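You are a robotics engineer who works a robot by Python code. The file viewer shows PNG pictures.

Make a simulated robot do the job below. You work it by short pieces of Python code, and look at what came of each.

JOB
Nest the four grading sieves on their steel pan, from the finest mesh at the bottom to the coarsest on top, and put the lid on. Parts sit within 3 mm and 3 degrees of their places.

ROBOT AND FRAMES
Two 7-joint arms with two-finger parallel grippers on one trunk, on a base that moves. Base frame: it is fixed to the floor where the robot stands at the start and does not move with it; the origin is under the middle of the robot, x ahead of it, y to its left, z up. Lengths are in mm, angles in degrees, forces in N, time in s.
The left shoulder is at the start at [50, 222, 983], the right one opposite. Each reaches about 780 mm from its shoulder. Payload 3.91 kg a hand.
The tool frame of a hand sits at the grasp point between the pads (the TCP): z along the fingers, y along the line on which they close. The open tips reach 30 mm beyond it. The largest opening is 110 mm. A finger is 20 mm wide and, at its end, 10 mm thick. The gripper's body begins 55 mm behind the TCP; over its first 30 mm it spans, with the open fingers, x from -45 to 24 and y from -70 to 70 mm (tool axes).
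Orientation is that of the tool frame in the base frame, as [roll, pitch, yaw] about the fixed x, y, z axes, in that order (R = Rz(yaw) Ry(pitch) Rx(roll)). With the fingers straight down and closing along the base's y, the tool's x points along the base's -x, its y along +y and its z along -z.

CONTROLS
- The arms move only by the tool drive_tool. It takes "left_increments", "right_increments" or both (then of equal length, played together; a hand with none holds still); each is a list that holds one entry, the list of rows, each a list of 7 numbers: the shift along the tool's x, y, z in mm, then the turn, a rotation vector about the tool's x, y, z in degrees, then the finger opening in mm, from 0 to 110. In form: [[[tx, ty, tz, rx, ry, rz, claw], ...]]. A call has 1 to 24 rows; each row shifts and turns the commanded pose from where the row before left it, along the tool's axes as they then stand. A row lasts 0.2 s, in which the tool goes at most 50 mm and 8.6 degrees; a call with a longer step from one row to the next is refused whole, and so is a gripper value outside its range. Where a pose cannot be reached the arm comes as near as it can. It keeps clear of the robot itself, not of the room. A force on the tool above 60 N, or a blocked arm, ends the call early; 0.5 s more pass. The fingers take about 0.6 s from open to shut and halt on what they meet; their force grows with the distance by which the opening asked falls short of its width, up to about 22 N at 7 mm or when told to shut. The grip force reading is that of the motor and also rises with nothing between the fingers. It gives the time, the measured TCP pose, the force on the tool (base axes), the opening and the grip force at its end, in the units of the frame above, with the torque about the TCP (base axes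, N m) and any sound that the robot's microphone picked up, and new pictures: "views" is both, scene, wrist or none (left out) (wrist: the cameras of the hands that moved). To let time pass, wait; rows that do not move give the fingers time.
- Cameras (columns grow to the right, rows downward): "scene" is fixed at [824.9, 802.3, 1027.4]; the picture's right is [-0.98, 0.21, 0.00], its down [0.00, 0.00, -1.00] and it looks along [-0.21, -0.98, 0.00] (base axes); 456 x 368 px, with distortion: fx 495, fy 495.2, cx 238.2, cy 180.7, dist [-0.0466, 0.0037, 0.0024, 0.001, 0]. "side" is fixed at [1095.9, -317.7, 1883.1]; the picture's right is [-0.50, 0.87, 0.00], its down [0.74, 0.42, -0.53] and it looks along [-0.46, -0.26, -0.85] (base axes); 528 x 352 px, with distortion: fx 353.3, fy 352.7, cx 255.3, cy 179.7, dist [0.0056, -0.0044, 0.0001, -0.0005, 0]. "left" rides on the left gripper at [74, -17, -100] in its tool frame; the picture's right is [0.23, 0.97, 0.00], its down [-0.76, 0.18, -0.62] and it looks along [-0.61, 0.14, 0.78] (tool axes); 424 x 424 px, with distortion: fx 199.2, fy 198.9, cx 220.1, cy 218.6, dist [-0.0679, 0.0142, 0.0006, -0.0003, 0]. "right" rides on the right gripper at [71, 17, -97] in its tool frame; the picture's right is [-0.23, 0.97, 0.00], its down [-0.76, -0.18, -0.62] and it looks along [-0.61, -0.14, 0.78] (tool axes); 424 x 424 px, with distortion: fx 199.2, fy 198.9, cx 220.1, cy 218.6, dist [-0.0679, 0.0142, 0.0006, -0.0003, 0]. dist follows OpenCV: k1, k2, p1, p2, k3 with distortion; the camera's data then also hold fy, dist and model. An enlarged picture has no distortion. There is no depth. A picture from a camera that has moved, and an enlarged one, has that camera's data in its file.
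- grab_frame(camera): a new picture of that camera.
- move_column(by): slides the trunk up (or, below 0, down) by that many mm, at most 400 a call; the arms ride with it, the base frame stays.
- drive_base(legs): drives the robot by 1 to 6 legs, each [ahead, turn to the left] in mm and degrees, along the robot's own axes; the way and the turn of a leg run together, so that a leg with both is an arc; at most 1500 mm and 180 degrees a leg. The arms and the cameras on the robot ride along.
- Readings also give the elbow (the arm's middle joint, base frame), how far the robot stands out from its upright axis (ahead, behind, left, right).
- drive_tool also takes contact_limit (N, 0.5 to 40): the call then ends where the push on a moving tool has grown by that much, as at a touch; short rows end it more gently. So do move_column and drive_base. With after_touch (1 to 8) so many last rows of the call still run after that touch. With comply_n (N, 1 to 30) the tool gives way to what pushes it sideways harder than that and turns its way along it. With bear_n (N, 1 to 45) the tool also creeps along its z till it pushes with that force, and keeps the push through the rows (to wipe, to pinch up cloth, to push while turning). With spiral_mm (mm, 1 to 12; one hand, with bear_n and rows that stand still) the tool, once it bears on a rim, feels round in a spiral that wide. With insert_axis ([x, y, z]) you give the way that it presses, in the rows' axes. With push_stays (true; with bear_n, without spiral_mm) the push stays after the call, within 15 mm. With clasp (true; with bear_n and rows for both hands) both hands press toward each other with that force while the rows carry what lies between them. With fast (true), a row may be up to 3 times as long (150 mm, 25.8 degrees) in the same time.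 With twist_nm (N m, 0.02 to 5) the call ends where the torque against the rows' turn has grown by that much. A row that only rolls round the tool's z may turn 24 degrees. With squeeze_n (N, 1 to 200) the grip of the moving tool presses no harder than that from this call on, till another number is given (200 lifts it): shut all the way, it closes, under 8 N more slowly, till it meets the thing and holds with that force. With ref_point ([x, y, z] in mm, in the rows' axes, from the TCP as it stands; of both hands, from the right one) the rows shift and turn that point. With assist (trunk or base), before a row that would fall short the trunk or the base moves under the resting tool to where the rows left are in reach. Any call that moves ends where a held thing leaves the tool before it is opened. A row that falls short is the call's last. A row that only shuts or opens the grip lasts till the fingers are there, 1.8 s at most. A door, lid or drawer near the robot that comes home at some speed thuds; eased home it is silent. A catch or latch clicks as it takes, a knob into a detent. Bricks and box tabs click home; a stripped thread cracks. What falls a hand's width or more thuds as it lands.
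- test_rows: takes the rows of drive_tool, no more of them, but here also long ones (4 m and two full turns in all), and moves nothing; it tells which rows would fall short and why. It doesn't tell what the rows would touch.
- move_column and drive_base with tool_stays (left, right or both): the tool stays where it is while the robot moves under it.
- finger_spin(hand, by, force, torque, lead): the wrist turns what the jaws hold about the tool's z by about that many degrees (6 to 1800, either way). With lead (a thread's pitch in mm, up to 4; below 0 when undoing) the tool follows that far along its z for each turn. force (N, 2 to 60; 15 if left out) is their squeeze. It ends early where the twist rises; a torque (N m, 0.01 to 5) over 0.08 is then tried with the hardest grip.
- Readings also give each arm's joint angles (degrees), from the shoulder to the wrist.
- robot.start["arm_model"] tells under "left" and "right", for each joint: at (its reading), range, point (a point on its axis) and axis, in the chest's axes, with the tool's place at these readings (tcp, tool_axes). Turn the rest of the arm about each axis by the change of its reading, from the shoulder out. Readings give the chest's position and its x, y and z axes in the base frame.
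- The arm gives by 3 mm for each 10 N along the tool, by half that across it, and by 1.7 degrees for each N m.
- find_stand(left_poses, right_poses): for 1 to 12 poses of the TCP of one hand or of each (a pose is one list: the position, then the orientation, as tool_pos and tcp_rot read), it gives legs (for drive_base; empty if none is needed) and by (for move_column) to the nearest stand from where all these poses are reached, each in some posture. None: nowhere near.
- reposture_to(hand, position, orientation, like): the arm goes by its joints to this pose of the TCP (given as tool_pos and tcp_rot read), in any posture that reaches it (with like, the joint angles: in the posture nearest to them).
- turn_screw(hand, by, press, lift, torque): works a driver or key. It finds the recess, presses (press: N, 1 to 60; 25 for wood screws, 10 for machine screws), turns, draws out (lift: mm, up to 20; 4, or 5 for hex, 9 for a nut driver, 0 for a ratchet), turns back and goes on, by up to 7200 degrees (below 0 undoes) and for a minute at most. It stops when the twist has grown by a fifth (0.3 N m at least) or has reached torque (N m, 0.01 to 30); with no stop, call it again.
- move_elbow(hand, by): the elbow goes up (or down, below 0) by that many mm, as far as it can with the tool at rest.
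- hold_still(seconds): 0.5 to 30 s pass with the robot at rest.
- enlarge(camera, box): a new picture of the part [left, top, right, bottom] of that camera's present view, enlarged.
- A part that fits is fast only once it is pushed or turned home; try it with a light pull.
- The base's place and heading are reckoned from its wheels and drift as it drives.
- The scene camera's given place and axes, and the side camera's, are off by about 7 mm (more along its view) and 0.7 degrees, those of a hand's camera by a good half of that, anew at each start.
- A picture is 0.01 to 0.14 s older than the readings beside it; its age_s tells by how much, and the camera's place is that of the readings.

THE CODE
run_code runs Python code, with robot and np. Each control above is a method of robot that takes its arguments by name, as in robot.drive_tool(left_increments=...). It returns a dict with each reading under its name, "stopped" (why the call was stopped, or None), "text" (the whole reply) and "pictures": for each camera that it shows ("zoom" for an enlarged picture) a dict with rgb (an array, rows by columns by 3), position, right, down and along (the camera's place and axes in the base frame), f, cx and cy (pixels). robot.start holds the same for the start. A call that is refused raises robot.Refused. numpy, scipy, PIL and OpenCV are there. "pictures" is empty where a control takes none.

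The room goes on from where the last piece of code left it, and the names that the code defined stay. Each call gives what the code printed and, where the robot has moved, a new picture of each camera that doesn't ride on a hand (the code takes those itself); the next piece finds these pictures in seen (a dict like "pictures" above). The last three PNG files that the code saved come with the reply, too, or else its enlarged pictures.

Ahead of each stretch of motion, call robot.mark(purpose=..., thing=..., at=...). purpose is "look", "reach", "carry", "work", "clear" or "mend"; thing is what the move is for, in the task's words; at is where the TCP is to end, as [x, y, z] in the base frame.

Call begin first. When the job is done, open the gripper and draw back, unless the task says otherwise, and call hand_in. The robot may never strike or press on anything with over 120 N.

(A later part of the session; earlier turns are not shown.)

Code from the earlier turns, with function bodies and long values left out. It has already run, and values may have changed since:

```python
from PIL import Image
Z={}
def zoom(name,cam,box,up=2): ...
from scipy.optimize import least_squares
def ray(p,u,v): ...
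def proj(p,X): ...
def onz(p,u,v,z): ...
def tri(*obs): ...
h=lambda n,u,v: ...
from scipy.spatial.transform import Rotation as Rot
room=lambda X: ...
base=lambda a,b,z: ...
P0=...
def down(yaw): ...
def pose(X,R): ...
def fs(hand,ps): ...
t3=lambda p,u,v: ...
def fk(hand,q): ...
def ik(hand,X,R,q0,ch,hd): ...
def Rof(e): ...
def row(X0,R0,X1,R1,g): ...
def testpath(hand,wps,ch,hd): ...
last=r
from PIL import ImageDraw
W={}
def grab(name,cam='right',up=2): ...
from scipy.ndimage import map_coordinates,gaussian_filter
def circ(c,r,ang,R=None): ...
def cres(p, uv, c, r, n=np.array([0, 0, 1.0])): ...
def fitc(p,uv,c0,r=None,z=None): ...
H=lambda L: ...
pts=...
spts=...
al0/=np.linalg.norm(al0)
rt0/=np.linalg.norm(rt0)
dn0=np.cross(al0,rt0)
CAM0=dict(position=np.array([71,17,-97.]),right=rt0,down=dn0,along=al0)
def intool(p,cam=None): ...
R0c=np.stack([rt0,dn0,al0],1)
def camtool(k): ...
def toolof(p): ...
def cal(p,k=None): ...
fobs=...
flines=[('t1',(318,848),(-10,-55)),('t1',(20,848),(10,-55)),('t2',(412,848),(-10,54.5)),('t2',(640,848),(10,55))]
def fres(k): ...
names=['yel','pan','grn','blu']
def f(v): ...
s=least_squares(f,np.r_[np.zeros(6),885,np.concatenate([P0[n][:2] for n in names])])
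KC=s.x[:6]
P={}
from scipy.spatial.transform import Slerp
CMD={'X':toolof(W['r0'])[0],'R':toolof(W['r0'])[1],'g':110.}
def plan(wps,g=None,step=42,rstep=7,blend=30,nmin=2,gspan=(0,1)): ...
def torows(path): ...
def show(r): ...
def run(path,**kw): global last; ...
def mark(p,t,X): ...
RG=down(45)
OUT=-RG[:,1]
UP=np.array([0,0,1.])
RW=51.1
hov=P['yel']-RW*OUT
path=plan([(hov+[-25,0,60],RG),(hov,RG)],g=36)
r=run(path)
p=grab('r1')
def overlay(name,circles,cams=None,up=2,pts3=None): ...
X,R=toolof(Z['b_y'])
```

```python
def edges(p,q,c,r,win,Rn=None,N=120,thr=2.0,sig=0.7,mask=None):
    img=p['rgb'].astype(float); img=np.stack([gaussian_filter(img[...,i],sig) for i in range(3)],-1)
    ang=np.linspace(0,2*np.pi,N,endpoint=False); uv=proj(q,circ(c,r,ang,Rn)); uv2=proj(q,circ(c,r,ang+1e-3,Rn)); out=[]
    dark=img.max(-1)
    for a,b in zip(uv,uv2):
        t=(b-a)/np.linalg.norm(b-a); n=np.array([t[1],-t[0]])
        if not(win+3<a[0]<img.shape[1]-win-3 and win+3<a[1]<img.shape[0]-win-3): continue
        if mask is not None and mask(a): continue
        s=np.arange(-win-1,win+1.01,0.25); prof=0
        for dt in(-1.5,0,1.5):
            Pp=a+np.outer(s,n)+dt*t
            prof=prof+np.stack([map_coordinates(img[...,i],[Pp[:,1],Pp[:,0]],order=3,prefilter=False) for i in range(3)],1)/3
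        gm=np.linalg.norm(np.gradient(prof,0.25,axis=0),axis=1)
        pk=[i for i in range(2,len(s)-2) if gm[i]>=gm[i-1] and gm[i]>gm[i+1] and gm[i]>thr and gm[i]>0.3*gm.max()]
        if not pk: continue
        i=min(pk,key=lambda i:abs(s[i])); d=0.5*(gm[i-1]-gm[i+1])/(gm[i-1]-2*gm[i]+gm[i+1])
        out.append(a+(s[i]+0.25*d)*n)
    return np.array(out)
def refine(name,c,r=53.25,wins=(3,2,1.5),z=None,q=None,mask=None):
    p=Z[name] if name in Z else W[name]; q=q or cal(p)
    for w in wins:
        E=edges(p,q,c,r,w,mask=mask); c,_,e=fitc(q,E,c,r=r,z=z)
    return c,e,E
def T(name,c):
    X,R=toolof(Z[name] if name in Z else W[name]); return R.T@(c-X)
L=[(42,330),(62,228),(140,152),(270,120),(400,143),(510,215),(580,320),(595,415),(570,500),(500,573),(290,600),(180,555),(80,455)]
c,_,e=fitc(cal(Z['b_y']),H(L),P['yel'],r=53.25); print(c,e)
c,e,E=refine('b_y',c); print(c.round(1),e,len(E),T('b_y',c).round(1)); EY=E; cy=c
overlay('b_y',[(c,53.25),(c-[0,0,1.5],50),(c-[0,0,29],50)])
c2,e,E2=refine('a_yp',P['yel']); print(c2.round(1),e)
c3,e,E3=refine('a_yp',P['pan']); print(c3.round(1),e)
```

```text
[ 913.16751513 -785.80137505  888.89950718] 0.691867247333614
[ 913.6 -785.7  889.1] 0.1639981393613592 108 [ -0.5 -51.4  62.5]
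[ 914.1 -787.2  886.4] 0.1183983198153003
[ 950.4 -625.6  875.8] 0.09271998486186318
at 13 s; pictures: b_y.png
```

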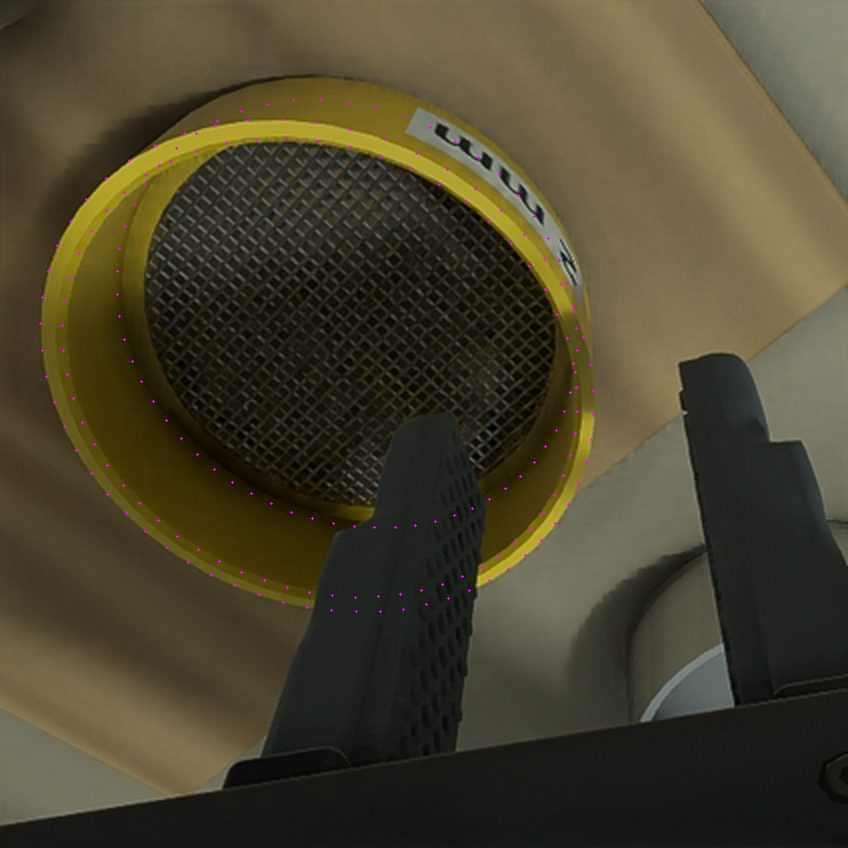

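```python
RS=53.0; RW=50.7
c,e,E=refine('b_y',cy,r=RS); t=T('b_y',c); print(c,t); P['yel']=c
def grasp_from(t):
    return CMD['X']+CMD['R']@(t-np.array([0,-RW,10]))
G=grasp_from(t); print(G)
mark('reach','2 mm sieve',G)
path=plan([(G,RG)],g=22,step=25)
path+=[(G,RG,0.)]
r=run(path)
p=grab('r2'); print(toolof(p)[0])
zoom('c_y','right',[60,90,260,290])
```

```text
[ 913.08254453 -785.77492144  889.84693365] [ -0.16857825 -51.08466174  61.73566982]
[ 877.14394662 -750.7524517   899.26433018]
t 14.2 stop None pos [876.2, -747.6, 897.7] rot [179.9, 0.0, -135.1] F [0.3, -1.0, 0.6] T [-0.04, -0.06, -0.06] w 4.0 gf 21.9 q [105.  14. 106. 110.  82.  67.  44.]
   right joints allow a turn about the tool's z of [120.0, -290.0]
  meas-cmd [-0.9  3.2 -1.6] [ 0.07  0.07 -0.1 ]
[ 876.82382194 -749.68683814  898.95002521]
c_y (424, 424, 3) 397.9 341.1 274.4
at 14 s; pictures: scene, side, r2.png, c_y.png
```

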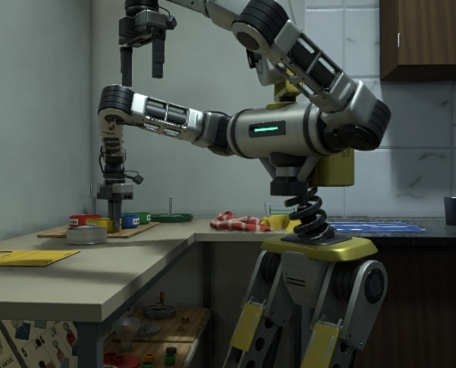

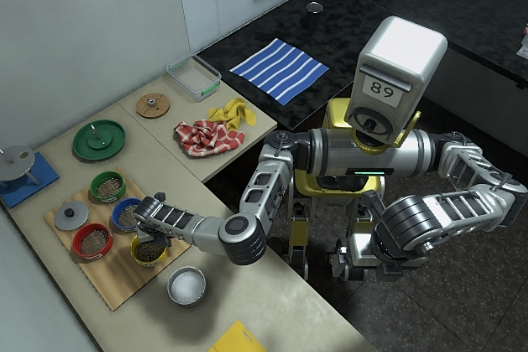

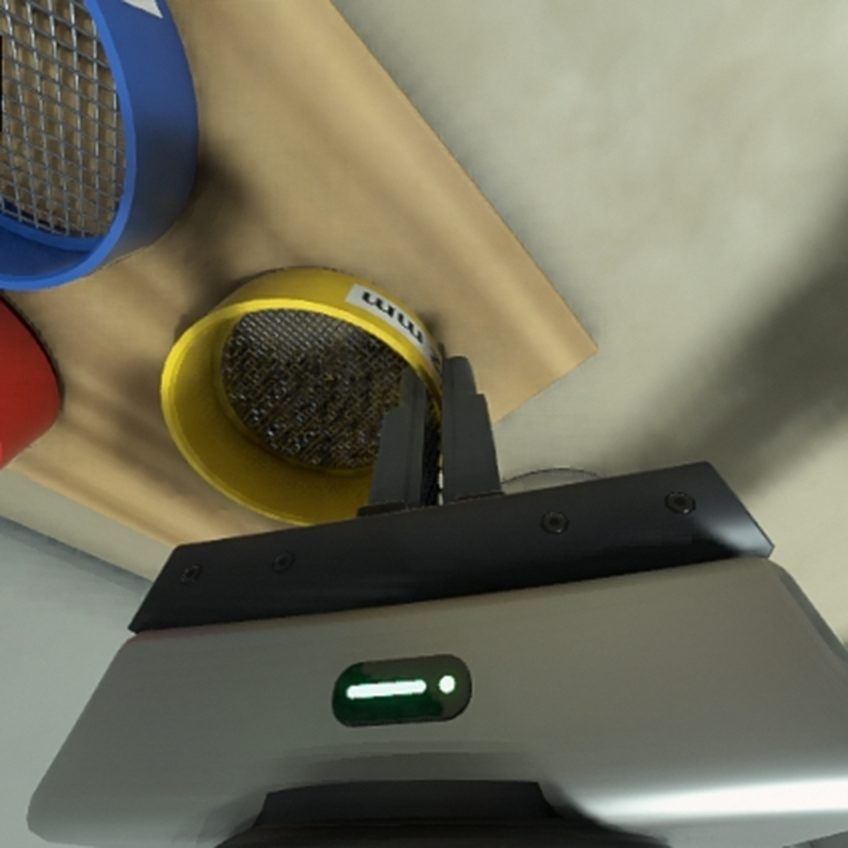

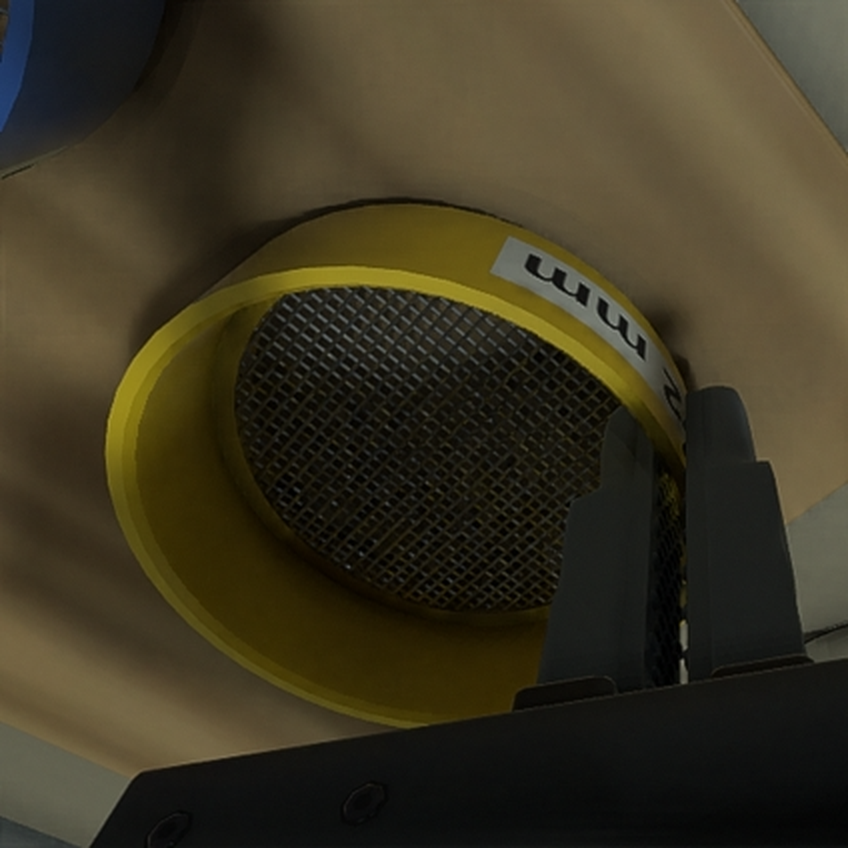

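```python
def held(name,t0=np.array([0,-RW,10.]),wins=(5,3,2,1.5),free_tilt=True):
    p=Z[name]; q=intool(p,camtool(KC))
    def mask(a):
        o,d=ray(q,*a); X=o+d*(t0[2]-o[2])/d[2]
        return (X[1]>-32 and X[0]<14) or X[0]<-47
    c=t0.copy()
    for w in wins:
        E=edges(p,q,c,RS,w,mask=mask); c,_,e=fitc(q,E,c,r=RS)
    out=[c,e,len(E)]
    if free_tilt:
        nn=lambda v:np.array([v[3],v[4],1])/np.linalg.norm([v[3],v[4],1])
        s=least_squares(lambda v:cres(q,E,v[:3],RS,nn(v)),np.r_[c,0,0],loss='soft_l1',f_scale=.3)
        out+=[s.x[:3].round(1),np.degrees(s.x[3:]).round(2),np.std(s.fun)]
    overlay(name,[(c,RS)],cams=q)
    return out
hy=held('c_y'); print(hy)
cy2=toolof(Z['c_y'])[0]+toolof(Z['c_y'])[1]@hy[0]; print(cy2)
ca,_,_=refine('a_yp',P['yel'],r=RS); cp,_,_=refine('a_yp',P['pan'],r=RS); print(ca,cp,cp-ca)
P['pan']=P['yel']+cp-ca; print(P['pan'])
```

```text
[array([ -0.3639919 , -50.88519507,   9.8841534 ]), np.float64(0.1756116051134099), 75, array([ -0.5, -51.1,  10.3]), array([ 0.13, -0.33]), np.float64(0.09576224658014583)]
[ 912.94129187 -785.48823206  888.90409993]
[ 912.78052358 -787.1730791   888.17211785] [ 948.89601475 -626.33603278  877.62229818] [ 36.11549117 160.83704633 -10.54981968]
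[ 949.1980357  -624.93787512  879.29711397]
at 14 s; pictures: c_y.png
```

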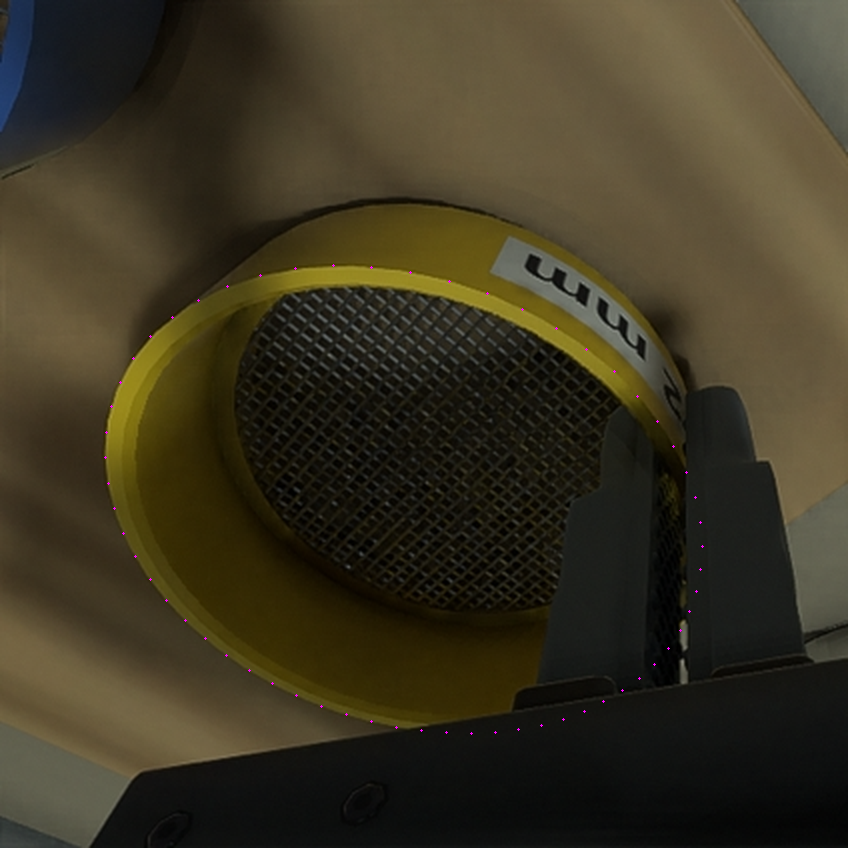

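```python
tgt=P['pan']+UP*(40+15)-RG@hy[0]
print(tgt)
path=plan([(CMD['X']+UP*60,RG),(tgt+UP*15,RG),(tgt,RG)],step=38,blend=22)
print(len(path),robot.test_rows(right_increments=[torows(path)])['text'])
mark('carry','2 mm sieve',tgt-UP*23)
r=run(path)
p=grab('r3'); print(toolof(p)[0])
zoom('d_y','right',[60,70,260,270])
zoom('d_s','scene',[50,190,126,250])
```

```text
[ 912.95938806 -589.21398977  944.18126737]
8 every row is in reach
t 16.2 stop None pos [912.9, -585.8, 943.6] rot [179.6, 0.0, -135.1] F [0.2, 0.0, -1.0] T [0.01, 0.05, 0.02] w 4.0 gf 22.4 q [108. -17. 106. 117.  79.  74.  69.]
   right joints allow a turn about the tool's z of [100.0, -290.0]
  meas-cmd [-0.1  3.4 -0.6] [ 0.28  0.28 -0.1 ]
[ 915.05288499 -586.63479504  943.88556311]
d_y (424, 424, 3) 395.7 341.0 317.1
d_s (373, 456, 3) 2922.5 1120.1 -46.7
at 16 s; pictures: scene, side, r3.png, d_y.png, d_s.png
```

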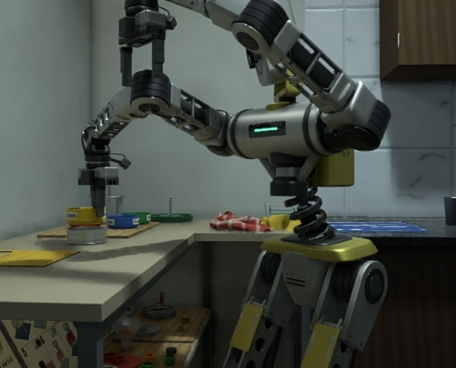

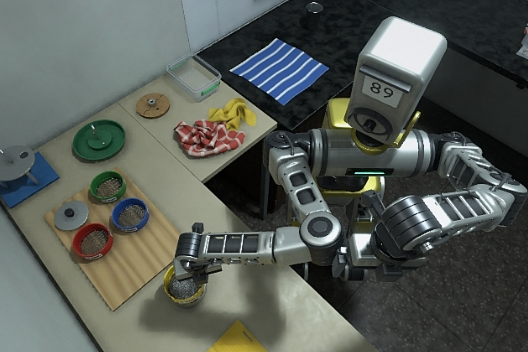

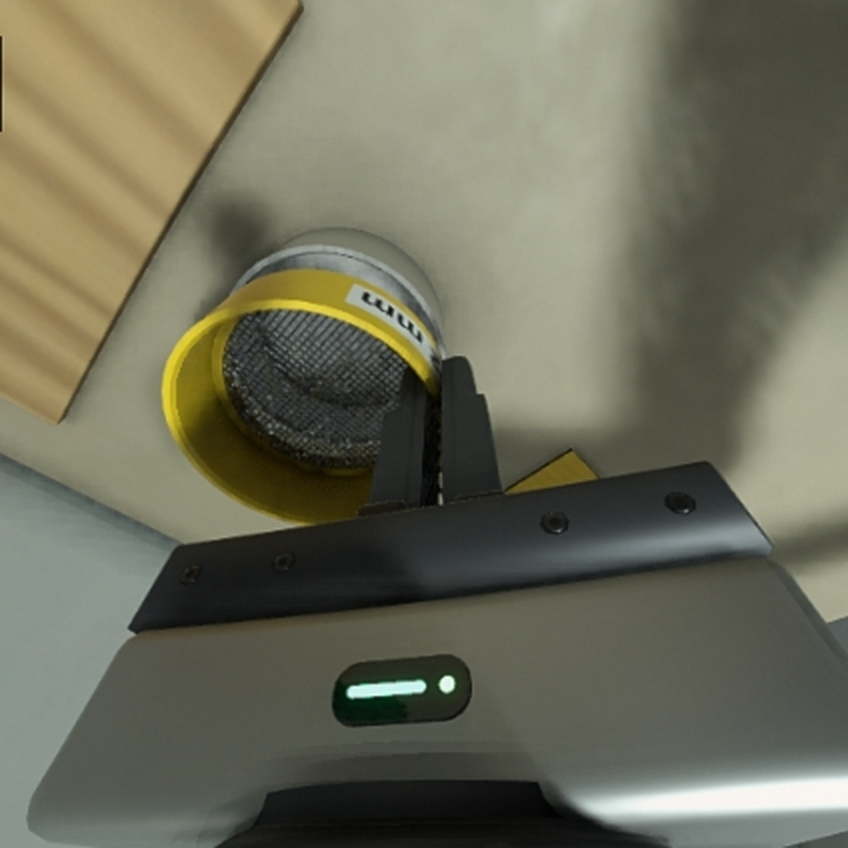

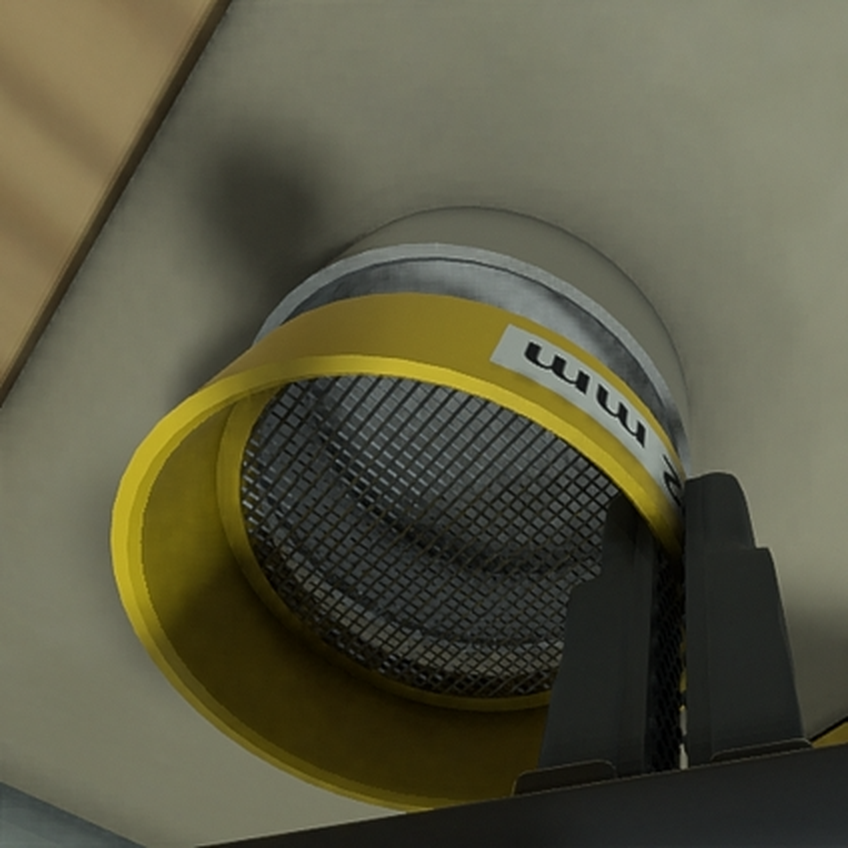

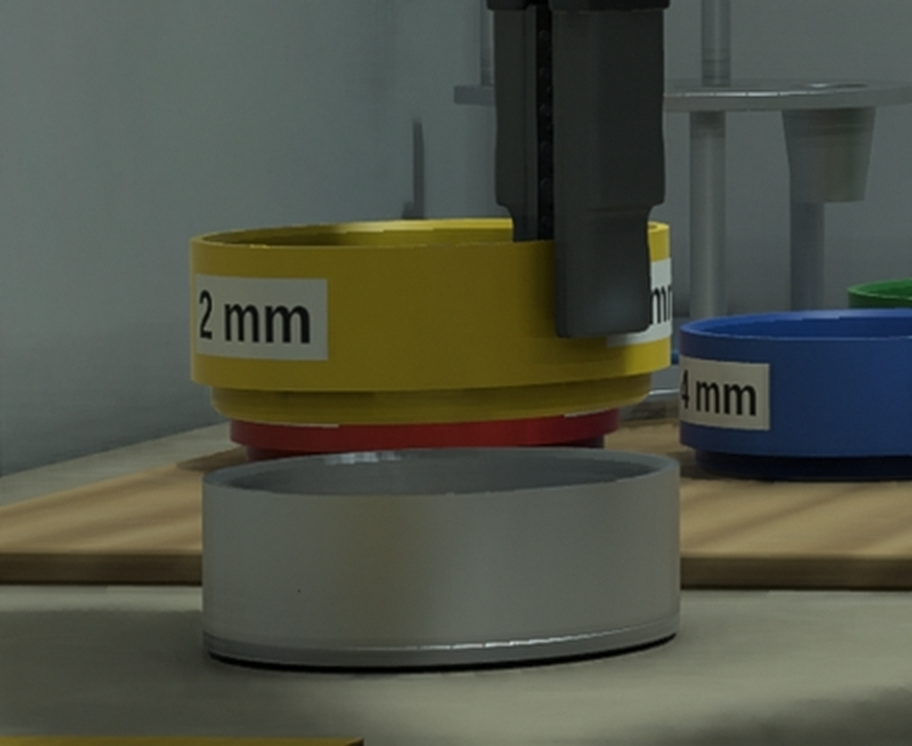

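```python
hy=held('d_y'); print(hy)
def below(name,th,dz,wins=(4,2.5,1.5),c0=None):
    p=Z[name]; q=intool(p,camtool(KC))
    def mask(a):
        o,d=ray(q,*a)
        for z in (th[2],th[2]+16,th[2]+33):
            X=o+d*(z-o[2])/d[2]
            if np.linalg.norm((X-th)[:2])<RS+1.5: return True
        X=o+d*(30-o[2])/d[2]
        return X[0]<13 and X[1]>-20
    c=th+[0,0,dz] if c0 is None else c0
    for w in wins:
        E=edges(p,q,c,RS,w,mask=mask); c,_,e=fitc(q,E,c,r=RS,z=th[2]+dz)
    cf,_,ef=fitc(q,E,c,r=RS)
    overlay(name,[(c,RS)],cams=q)
    return c,e,len(E),cf,ef
q=intool(Z['d_y'],camtool(KC))
L=[(254,340),(290,293),(350,257),(430,243),(520,260),(600,310),(660,380),(685,440)]
c0,_,e=fitc(q,H(L),hy[0]+[0,0,55],r=RS,z=hy[0][2]+54); print(c0,e)
for dz in (52,54,56):
    b=below('d_y',hy[0],dz,c0=c0,wins=(2,1.5)); print(dz,b, 'base delta',(RG@(b[0]-hy[0])).round(1))
p=Z['d_s']; dep=(P['pan']-p['position'])@p['along']; mm=dep/p['f']/2; print('mm/px',mm,'dz',(470-233)*mm,'body',(372-232)*mm)
zoom('d_t','side',[150,250,230,320])
```

```text
[array([ -0.82981105, -51.24890878,  10.69106111]), np.float64(0.15789175376892), 74, array([ -0.8, -51.1,  10.5]), array([0.21, 0.02]), np.float64(0.11047581266598723)]
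[  2.47752449 -51.87268403  64.69106111] 0.6371191841437062
52 (array([  2.92813876, -50.91242266,  62.69106111]), np.float64(0.5391545271216824), 44, array([  2.56071143, -51.69284402,  65.78268501]), np.float64(0.15120792569683036)) base delta [ -2.9  -2.4 -52. ]
54 (array([  2.69042881, -51.43064344,  64.69106111]), np.float64(0.242953005746025), 43, array([  2.55959362, -51.69013054,  65.77411501]), np.float64(0.16713883393228382)) base delta [ -2.4  -2.6 -54. ]
56 (array([  2.4421398 , -51.89738551,  66.69106111]), np.float64(0.20840894484288922), 42, array([  2.55664593, -51.68519114,  65.77786162]), np.float64(0.1546135316609147)) base delta [ -1.9  -2.8 -56. ]
mm/px 0.23399379985785115 dz 55.456530566310725 body 32.75913198009916
d_t (354, 528, 3) 1786.3 593.7 -355.9
at 16 s; pictures: d_y.png, d_t.png
```

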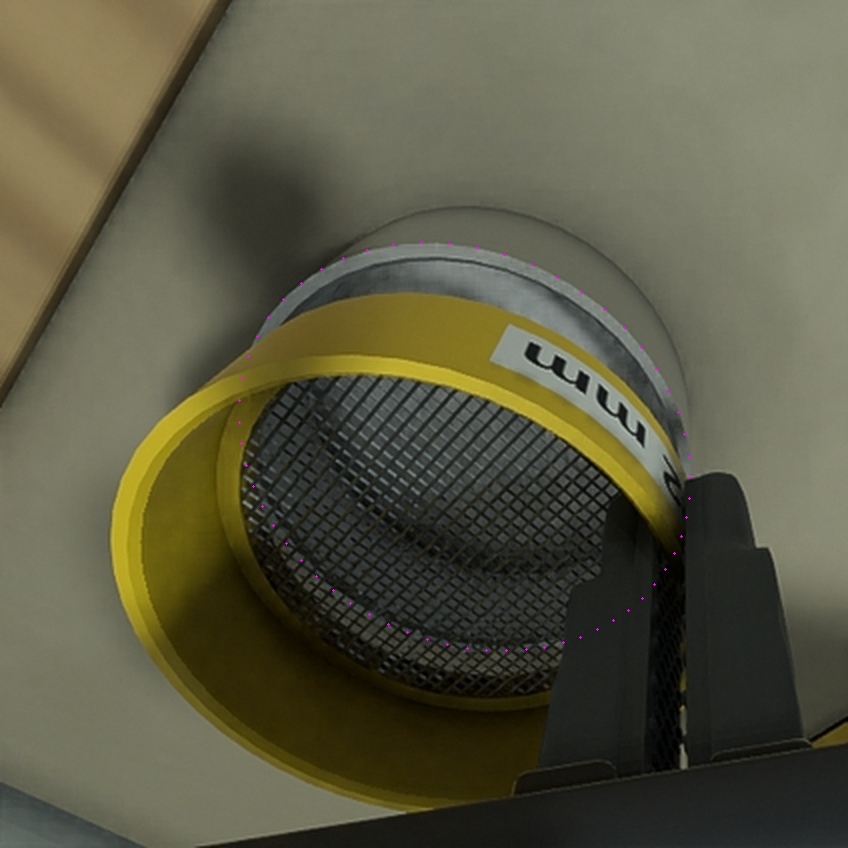

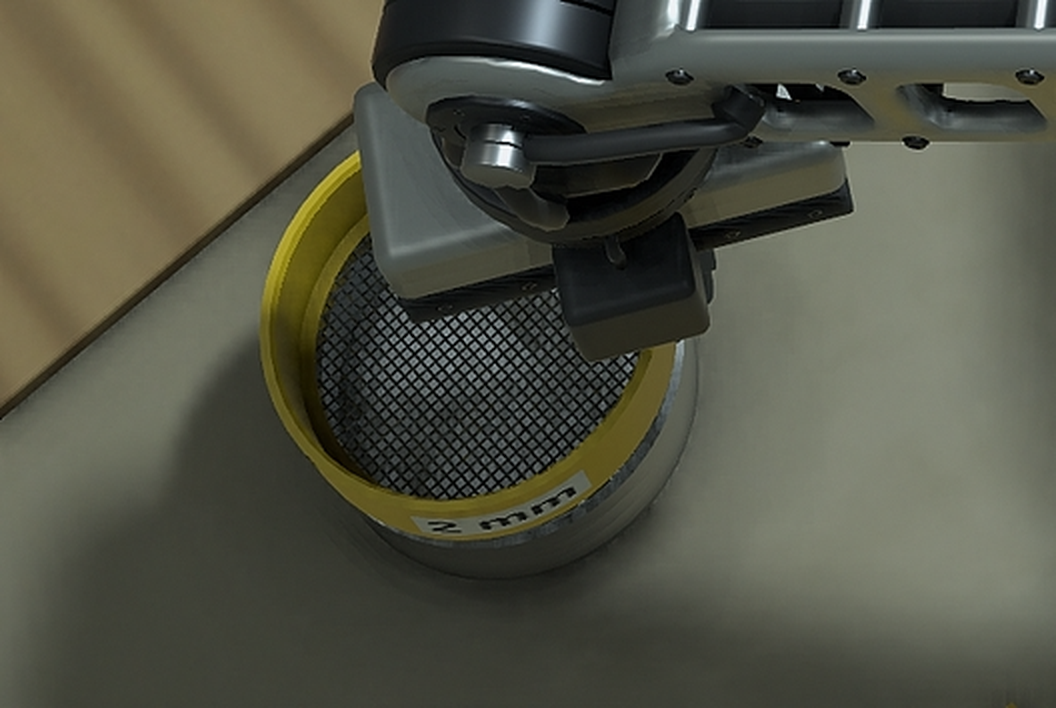

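```python
BODY=32.7
def lower(d,extra=1.0,cl=6):
    X=CMD['X'].copy(); R=CMD['R']; g=CMD['g']; dz=-d[2]-BODY+extra
    xy=np.array([d[0],d[1],0])
    path=[(X+xy*.7-UP*3,R,g),(X+xy-UP*7,R,g)]
    zs=list(np.linspace(7,dz-2,max(2,int(np.ceil((dz-9)/4.8))+1))[1:])+[dz]
    path+=[(X+xy-UP*z,R,g) for z in zs]
    return run(path,contact_limit=cl)
d=np.array([-2.4,-2.4,-55.2])
mark('carry','2 mm sieve',CMD['X']+d+UP*BODY)
r=lower(d)
zoom('e_s','scene',[50,190,126,250]); zoom('e_y','right',[60,70,260,270]); print(held('e_y'))
```

```text
t 17.9 stop None pos [910.8, -587.4, 920.7] rot [179.7, 0.2, -134.7] F [2.5, 1.9, -0.2] T [-0.02, -0.1, 0.16] w 4.0 gf 22.1 q [106. -16. 109. 117.  82.  71.  67.]
   right joints allow a turn about the tool's z of [100.0, -290.0]
  meas-cmd [0.2 4.2 0. ] [0.35 0.07 0.3 ]
e_s (373, 456, 3) 2922.5 1120.1 -46.7
e_y (424, 424, 3) 395.7 341.0 317.1
[array([ -1.17421517, -51.17706942,  10.54746764]), np.float64(0.3161972412988468), 74, array([ -1.1, -50.9,  10.3]), array([0.25, 0.02]), np.float64(0.2891103069854763)]
at 18 s; pictures: scene, side, e_s.png, e_y.png
```

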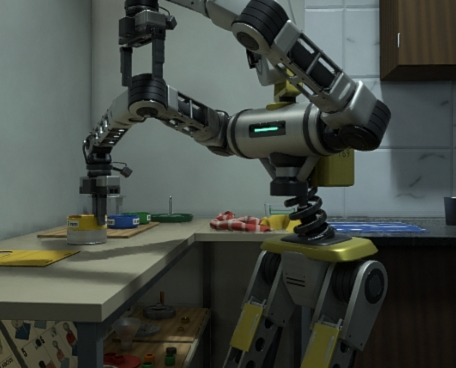

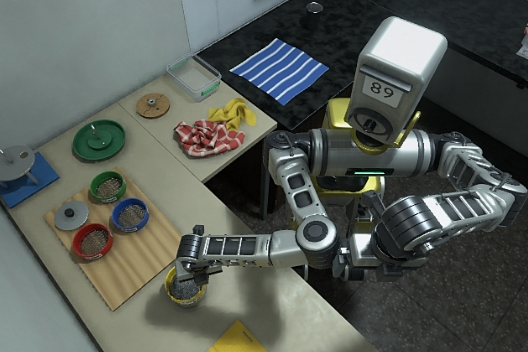

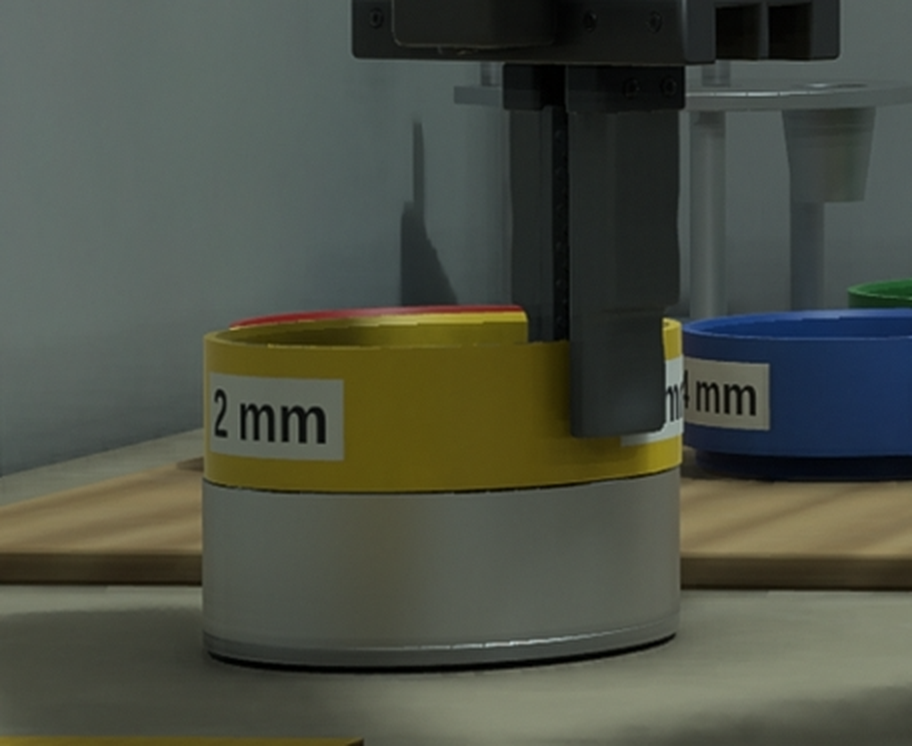

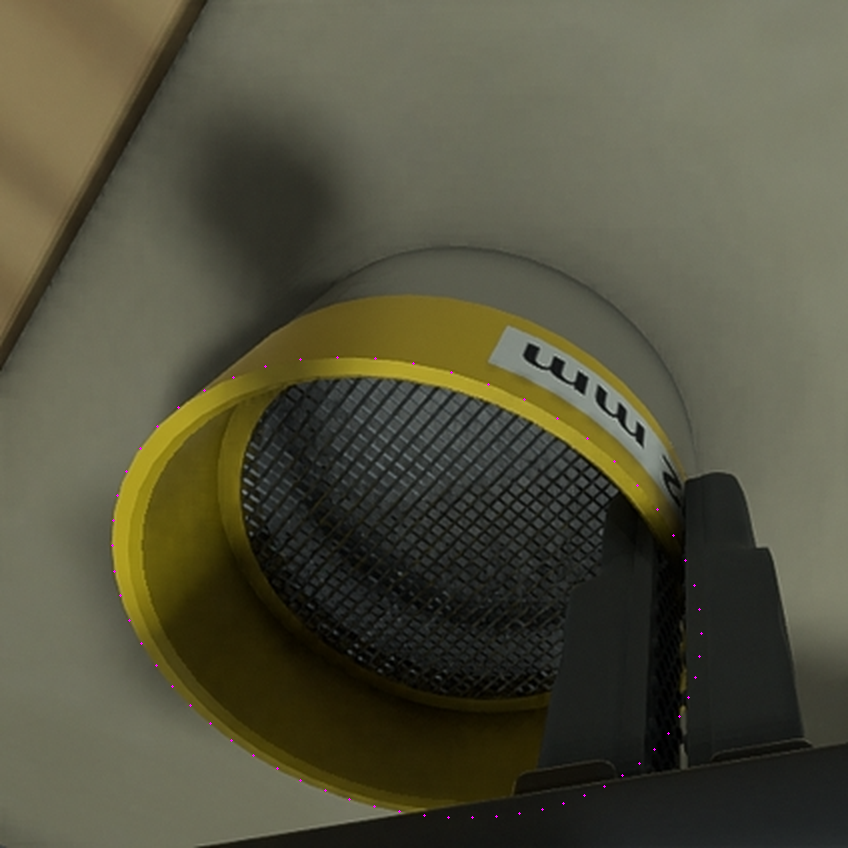

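```python
PLACE=CMD['X'].copy()+RG@np.array([-1.17,-51.18,10.55])+np.array([0.7,0.55,0.8])  # commanded-frame centre of the seated rim
print(PLACE)
cb,e,E=refine('a_br',P['blu'],r=RS); print(cb,e)
cb2,e,E=refine('b_b',cb,r=RS,wins=(5,3,1.5),z=889.5); print(cb2,e)
cg,e,E=refine('a_gl',P['grn'],r=RS); print(cg,e); P['grn']=cg
P['blu']=np.r_[(cb2[:2]+cb[:2])/2,889.5]
def release_to(hov,thing_done,thing_next,Rn=RG,g=34,lift=48):
    X=CMD['X'].copy(); R=CMD['R']
    p1=[(X,R,30.)]
    sav=dict(CMD); CMD['g']=30.
    top=max(X[2]+lift,hov[2]+12)
    p2=plan([(np.r_[X[:2],top],R),(np.r_[hov[:2],hov[2]+18],Rn),(hov,Rn)],g=g,blend=22)
    CMD.update(sav)
    print(len(p2),robot.test_rows(right_increments=[torows(p1+p2)])['text'])
    mark('clear',thing_done,X); run(p1)
    mark('reach',thing_next,hov); return run(p2)
hov=P['blu']-RW*OUT+UP*60
r=release_to(hov,'2 mm sieve','4 mm sieve')
zoom('f_b','right',[105,105,275,275])
c,e,E=refine('f_b',P['blu'],r=RS,wins=(6,4,2,1.5)); t=T('f_b',c); print(c,e,len(E),t); overlay('f_b',[(c,RS)])
zoom('f_s','scene',[50,190,126,250]); grab('r4')
```

```text
[ 948.27642806 -626.42639989  910.93126737]
[ 858.22023249 -909.10790215  888.76917475] 0.3621976078128286
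[ 858.95681238 -907.96597722  889.5       ] 0.4548089798674467
[  816.01223279 -1041.32791512   888.8551975 ] 0.21747507390954113
11 every row is in reach
t 18.5 stop None pos [908.7, -588.2, 921.4] rot [180.0, -0.3, -134.8] F [-0.1, -0.2, 0.6] T [0.0, -0.01, -0.01] w 29.9 gf 0.0 q [106. -16. 109. 117.  82.  71.  67.]
   left_mean force [-0.09, 0.19, -0.03]
   right_mean force [1.0, 0.7, -0.21]
   right joints allow a turn about the tool's z of [100.0, -290.0]
  meas-cmd [-1.9  3.4  0.7] [-0.21  0.21  0.2 ]
t 21.3 stop None pos [820.2, -869.4, 949.7] rot [179.8, 0.1, -134.8] F [-0.8, 0.4, 0.2] T [0.0, -0.02, -0.03] w 33.4 gf 0.0 q [114.  35.  92.  99.  72.  71.  34.]
   right joints allow a turn about the tool's z of [140.0, -240.0]
  meas-cmd [-2.5  3.3  0.2] [0.21 0.07 0.2 ]
f_b (424, 424, 3) 477.9 288.2 285.0
[ 857.48549627 -907.8395417   889.49179409] 0.27558574630082117 109 [  0.1003777  -52.25152369  60.53581419]
f_s (373, 456, 3) 2922.5 1120.1 -46.7
at 21 s; pictures: scene, side, f_b.png, f_s.png, r4.png
```

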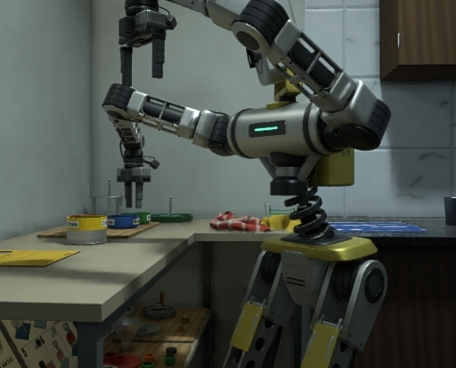

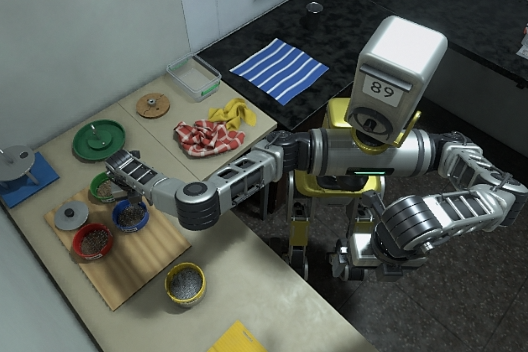

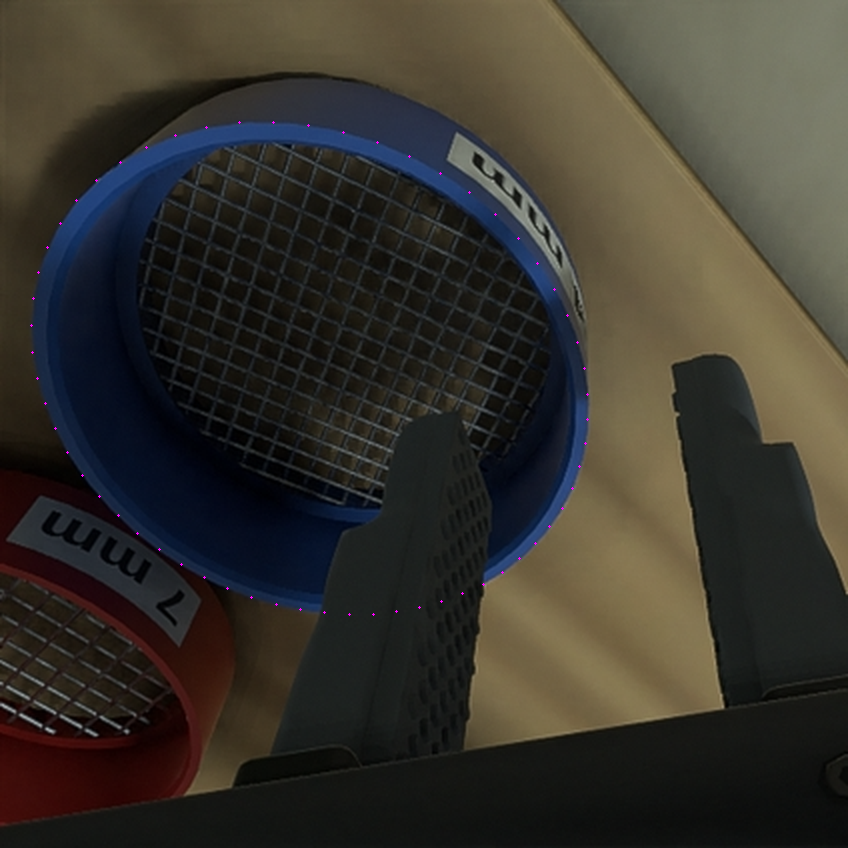

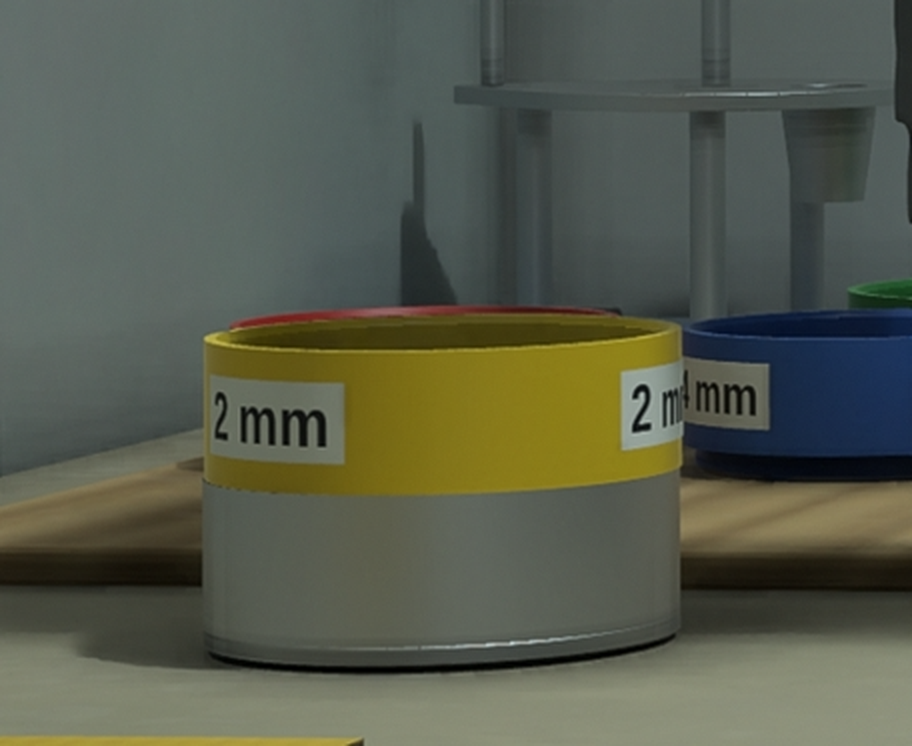

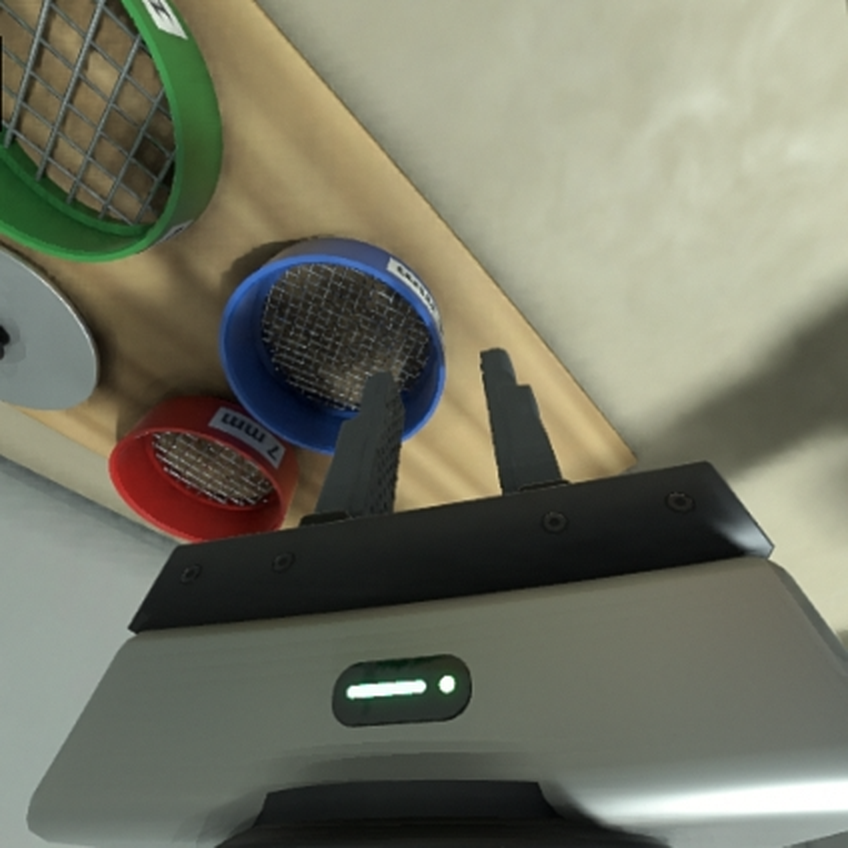

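```python
zoom('f_r','right',[40,180,160,300]); zoom('f_l','right',[0,100,120,220])
cr,e,E=refine('f_r',np.array([982,-949,889.5]),r=RS,wins=(8,5,3,1.5),z=889.5,mask=lambda a:False); print('red',cr,e,len(E)); overlay('f_r',[(cr,RS)]); P['red']=cr
G=grasp_from(t); print(G)
mark('reach','4 mm sieve',G)
r=run(plan([(G,RG)],g=22,step=25)+[(G,RG,0.)])
zoom('g_b','right',[60,70,260,270]); hb=held('g_b'); print(hb)
assert 2.5<r['right_grip_width']<6 and np.linalg.norm(hb[0]-[0,-51,10])<4
def carry(hh,level,thing):
    tgt=PLACE+UP*(BODY*level+22)-RG@(hh+[-0.4,-0.3,0.7])
    X=CMD['X']; top=tgt[2]+14
    dxy=(tgt-X)[:2]; L=np.linalg.norm(dxy); u=dxy/L
    wps=[(X+UP*55,RG),(np.r_[X[:2]+u*max(L-125,20),top],RG),(np.r_[tgt[:2],top],RG),(tgt,RG)]
    path=plan(wps,step=40,blend=22)
    tr=robot.test_rows(right_increments=[torows(path)])['text']; print(len(path),tr); assert tr.startswith('every')
    mark('carry',thing,tgt-UP*22)
    return run(path)
r=carry(hb[0],1,'4 mm sieve')
zoom('h_b','right',[60,70,260,270]); hb=held('h_b'); print(hb)
b=below('h_b',hb[0],54.7,wins=(6,4,2,1.5)); print(b)
Rm=Rof(r['right_tcp_rot']); print('delta',(Rm@(b[0]-hb[0])).round(1),(Rm@(b[3]-hb[0])).round(1))
zoom('h_s','scene',[50,180,126,240])
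```

```text
f_r (424, 424, 3) 647.6 620.4 138.1
f_l (424, 424, 3) 618.4 739.9 410.0
red [ 982.63230842 -946.07993741  889.5       ] 0.39861777387556047 97
[ 823.7643238  -873.85469656  898.96418581]
t 23.0 stop None pos [821.2, -869.3, 898.9] rot [179.7, 0.0, -134.9] F [-1.5, 1.1, 0.8] T [-0.04, -0.02, 0.02] w 3.9 gf 22.0 q [111.  38. 101.  98.  76.  65.  33.]
   right joints allow a turn about the tool's z of [140.0, -250.0]
  meas-cmd [-2.6  4.6 -0.1] [0.21 0.21 0.1 ]
g_b (424, 424, 3) 395.7 341.0 317.1
[array([ -1.04356536, -50.8681896 ,   9.98178021]), np.float64(0.3296701613466725), 75, array([ -1.1, -51. ,  10.3]), array([ 0.16, -0.24]), np.float64(0.3163259851619685)]
11 every row is in reach
t 25.7 stop None pos [908.9, -587.4, 974.6] rot [179.9, 0.0, -134.8] F [-0.2, -0.6, -0.2] T [0.02, 0.02, 0.01] w 3.9 gf 22.5 q [110. -18. 102. 117.  75.  77.  70.]
   right joints allow a turn about the tool's z of [100.0, -300.0]
  meas-cmd [-2.2  3.9 -1.7] [0.07 0.07 0.2 ]
h_b (424, 424, 3) 395.7 341.0 317.1
[array([ -1.11931891, -51.1927484 ,  10.67978748]), np.float64(0.186414752261998), 75, array([ -1.1, -51. ,  10.6]), array([ 0.26, -0.06]), np.float64(0.11130747384846693)]
(array([ -1.08575149, -52.09486413,  65.37978748]), np.float64(1.1798565827168783), 33, array([ 4.43198560e-02, -5.04202351e+01,  5.87965472e+01]), np.float64(0.8463750678233988))
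delta [  0.5  -0.6 -54.7] [ -1.4  -0.2 -48.1]
h_s (373, 456, 3) 2922.5 1120.1 12.8
at 26 s; pictures: scene, side, g_b.png, h_b.png, h_s.png
```

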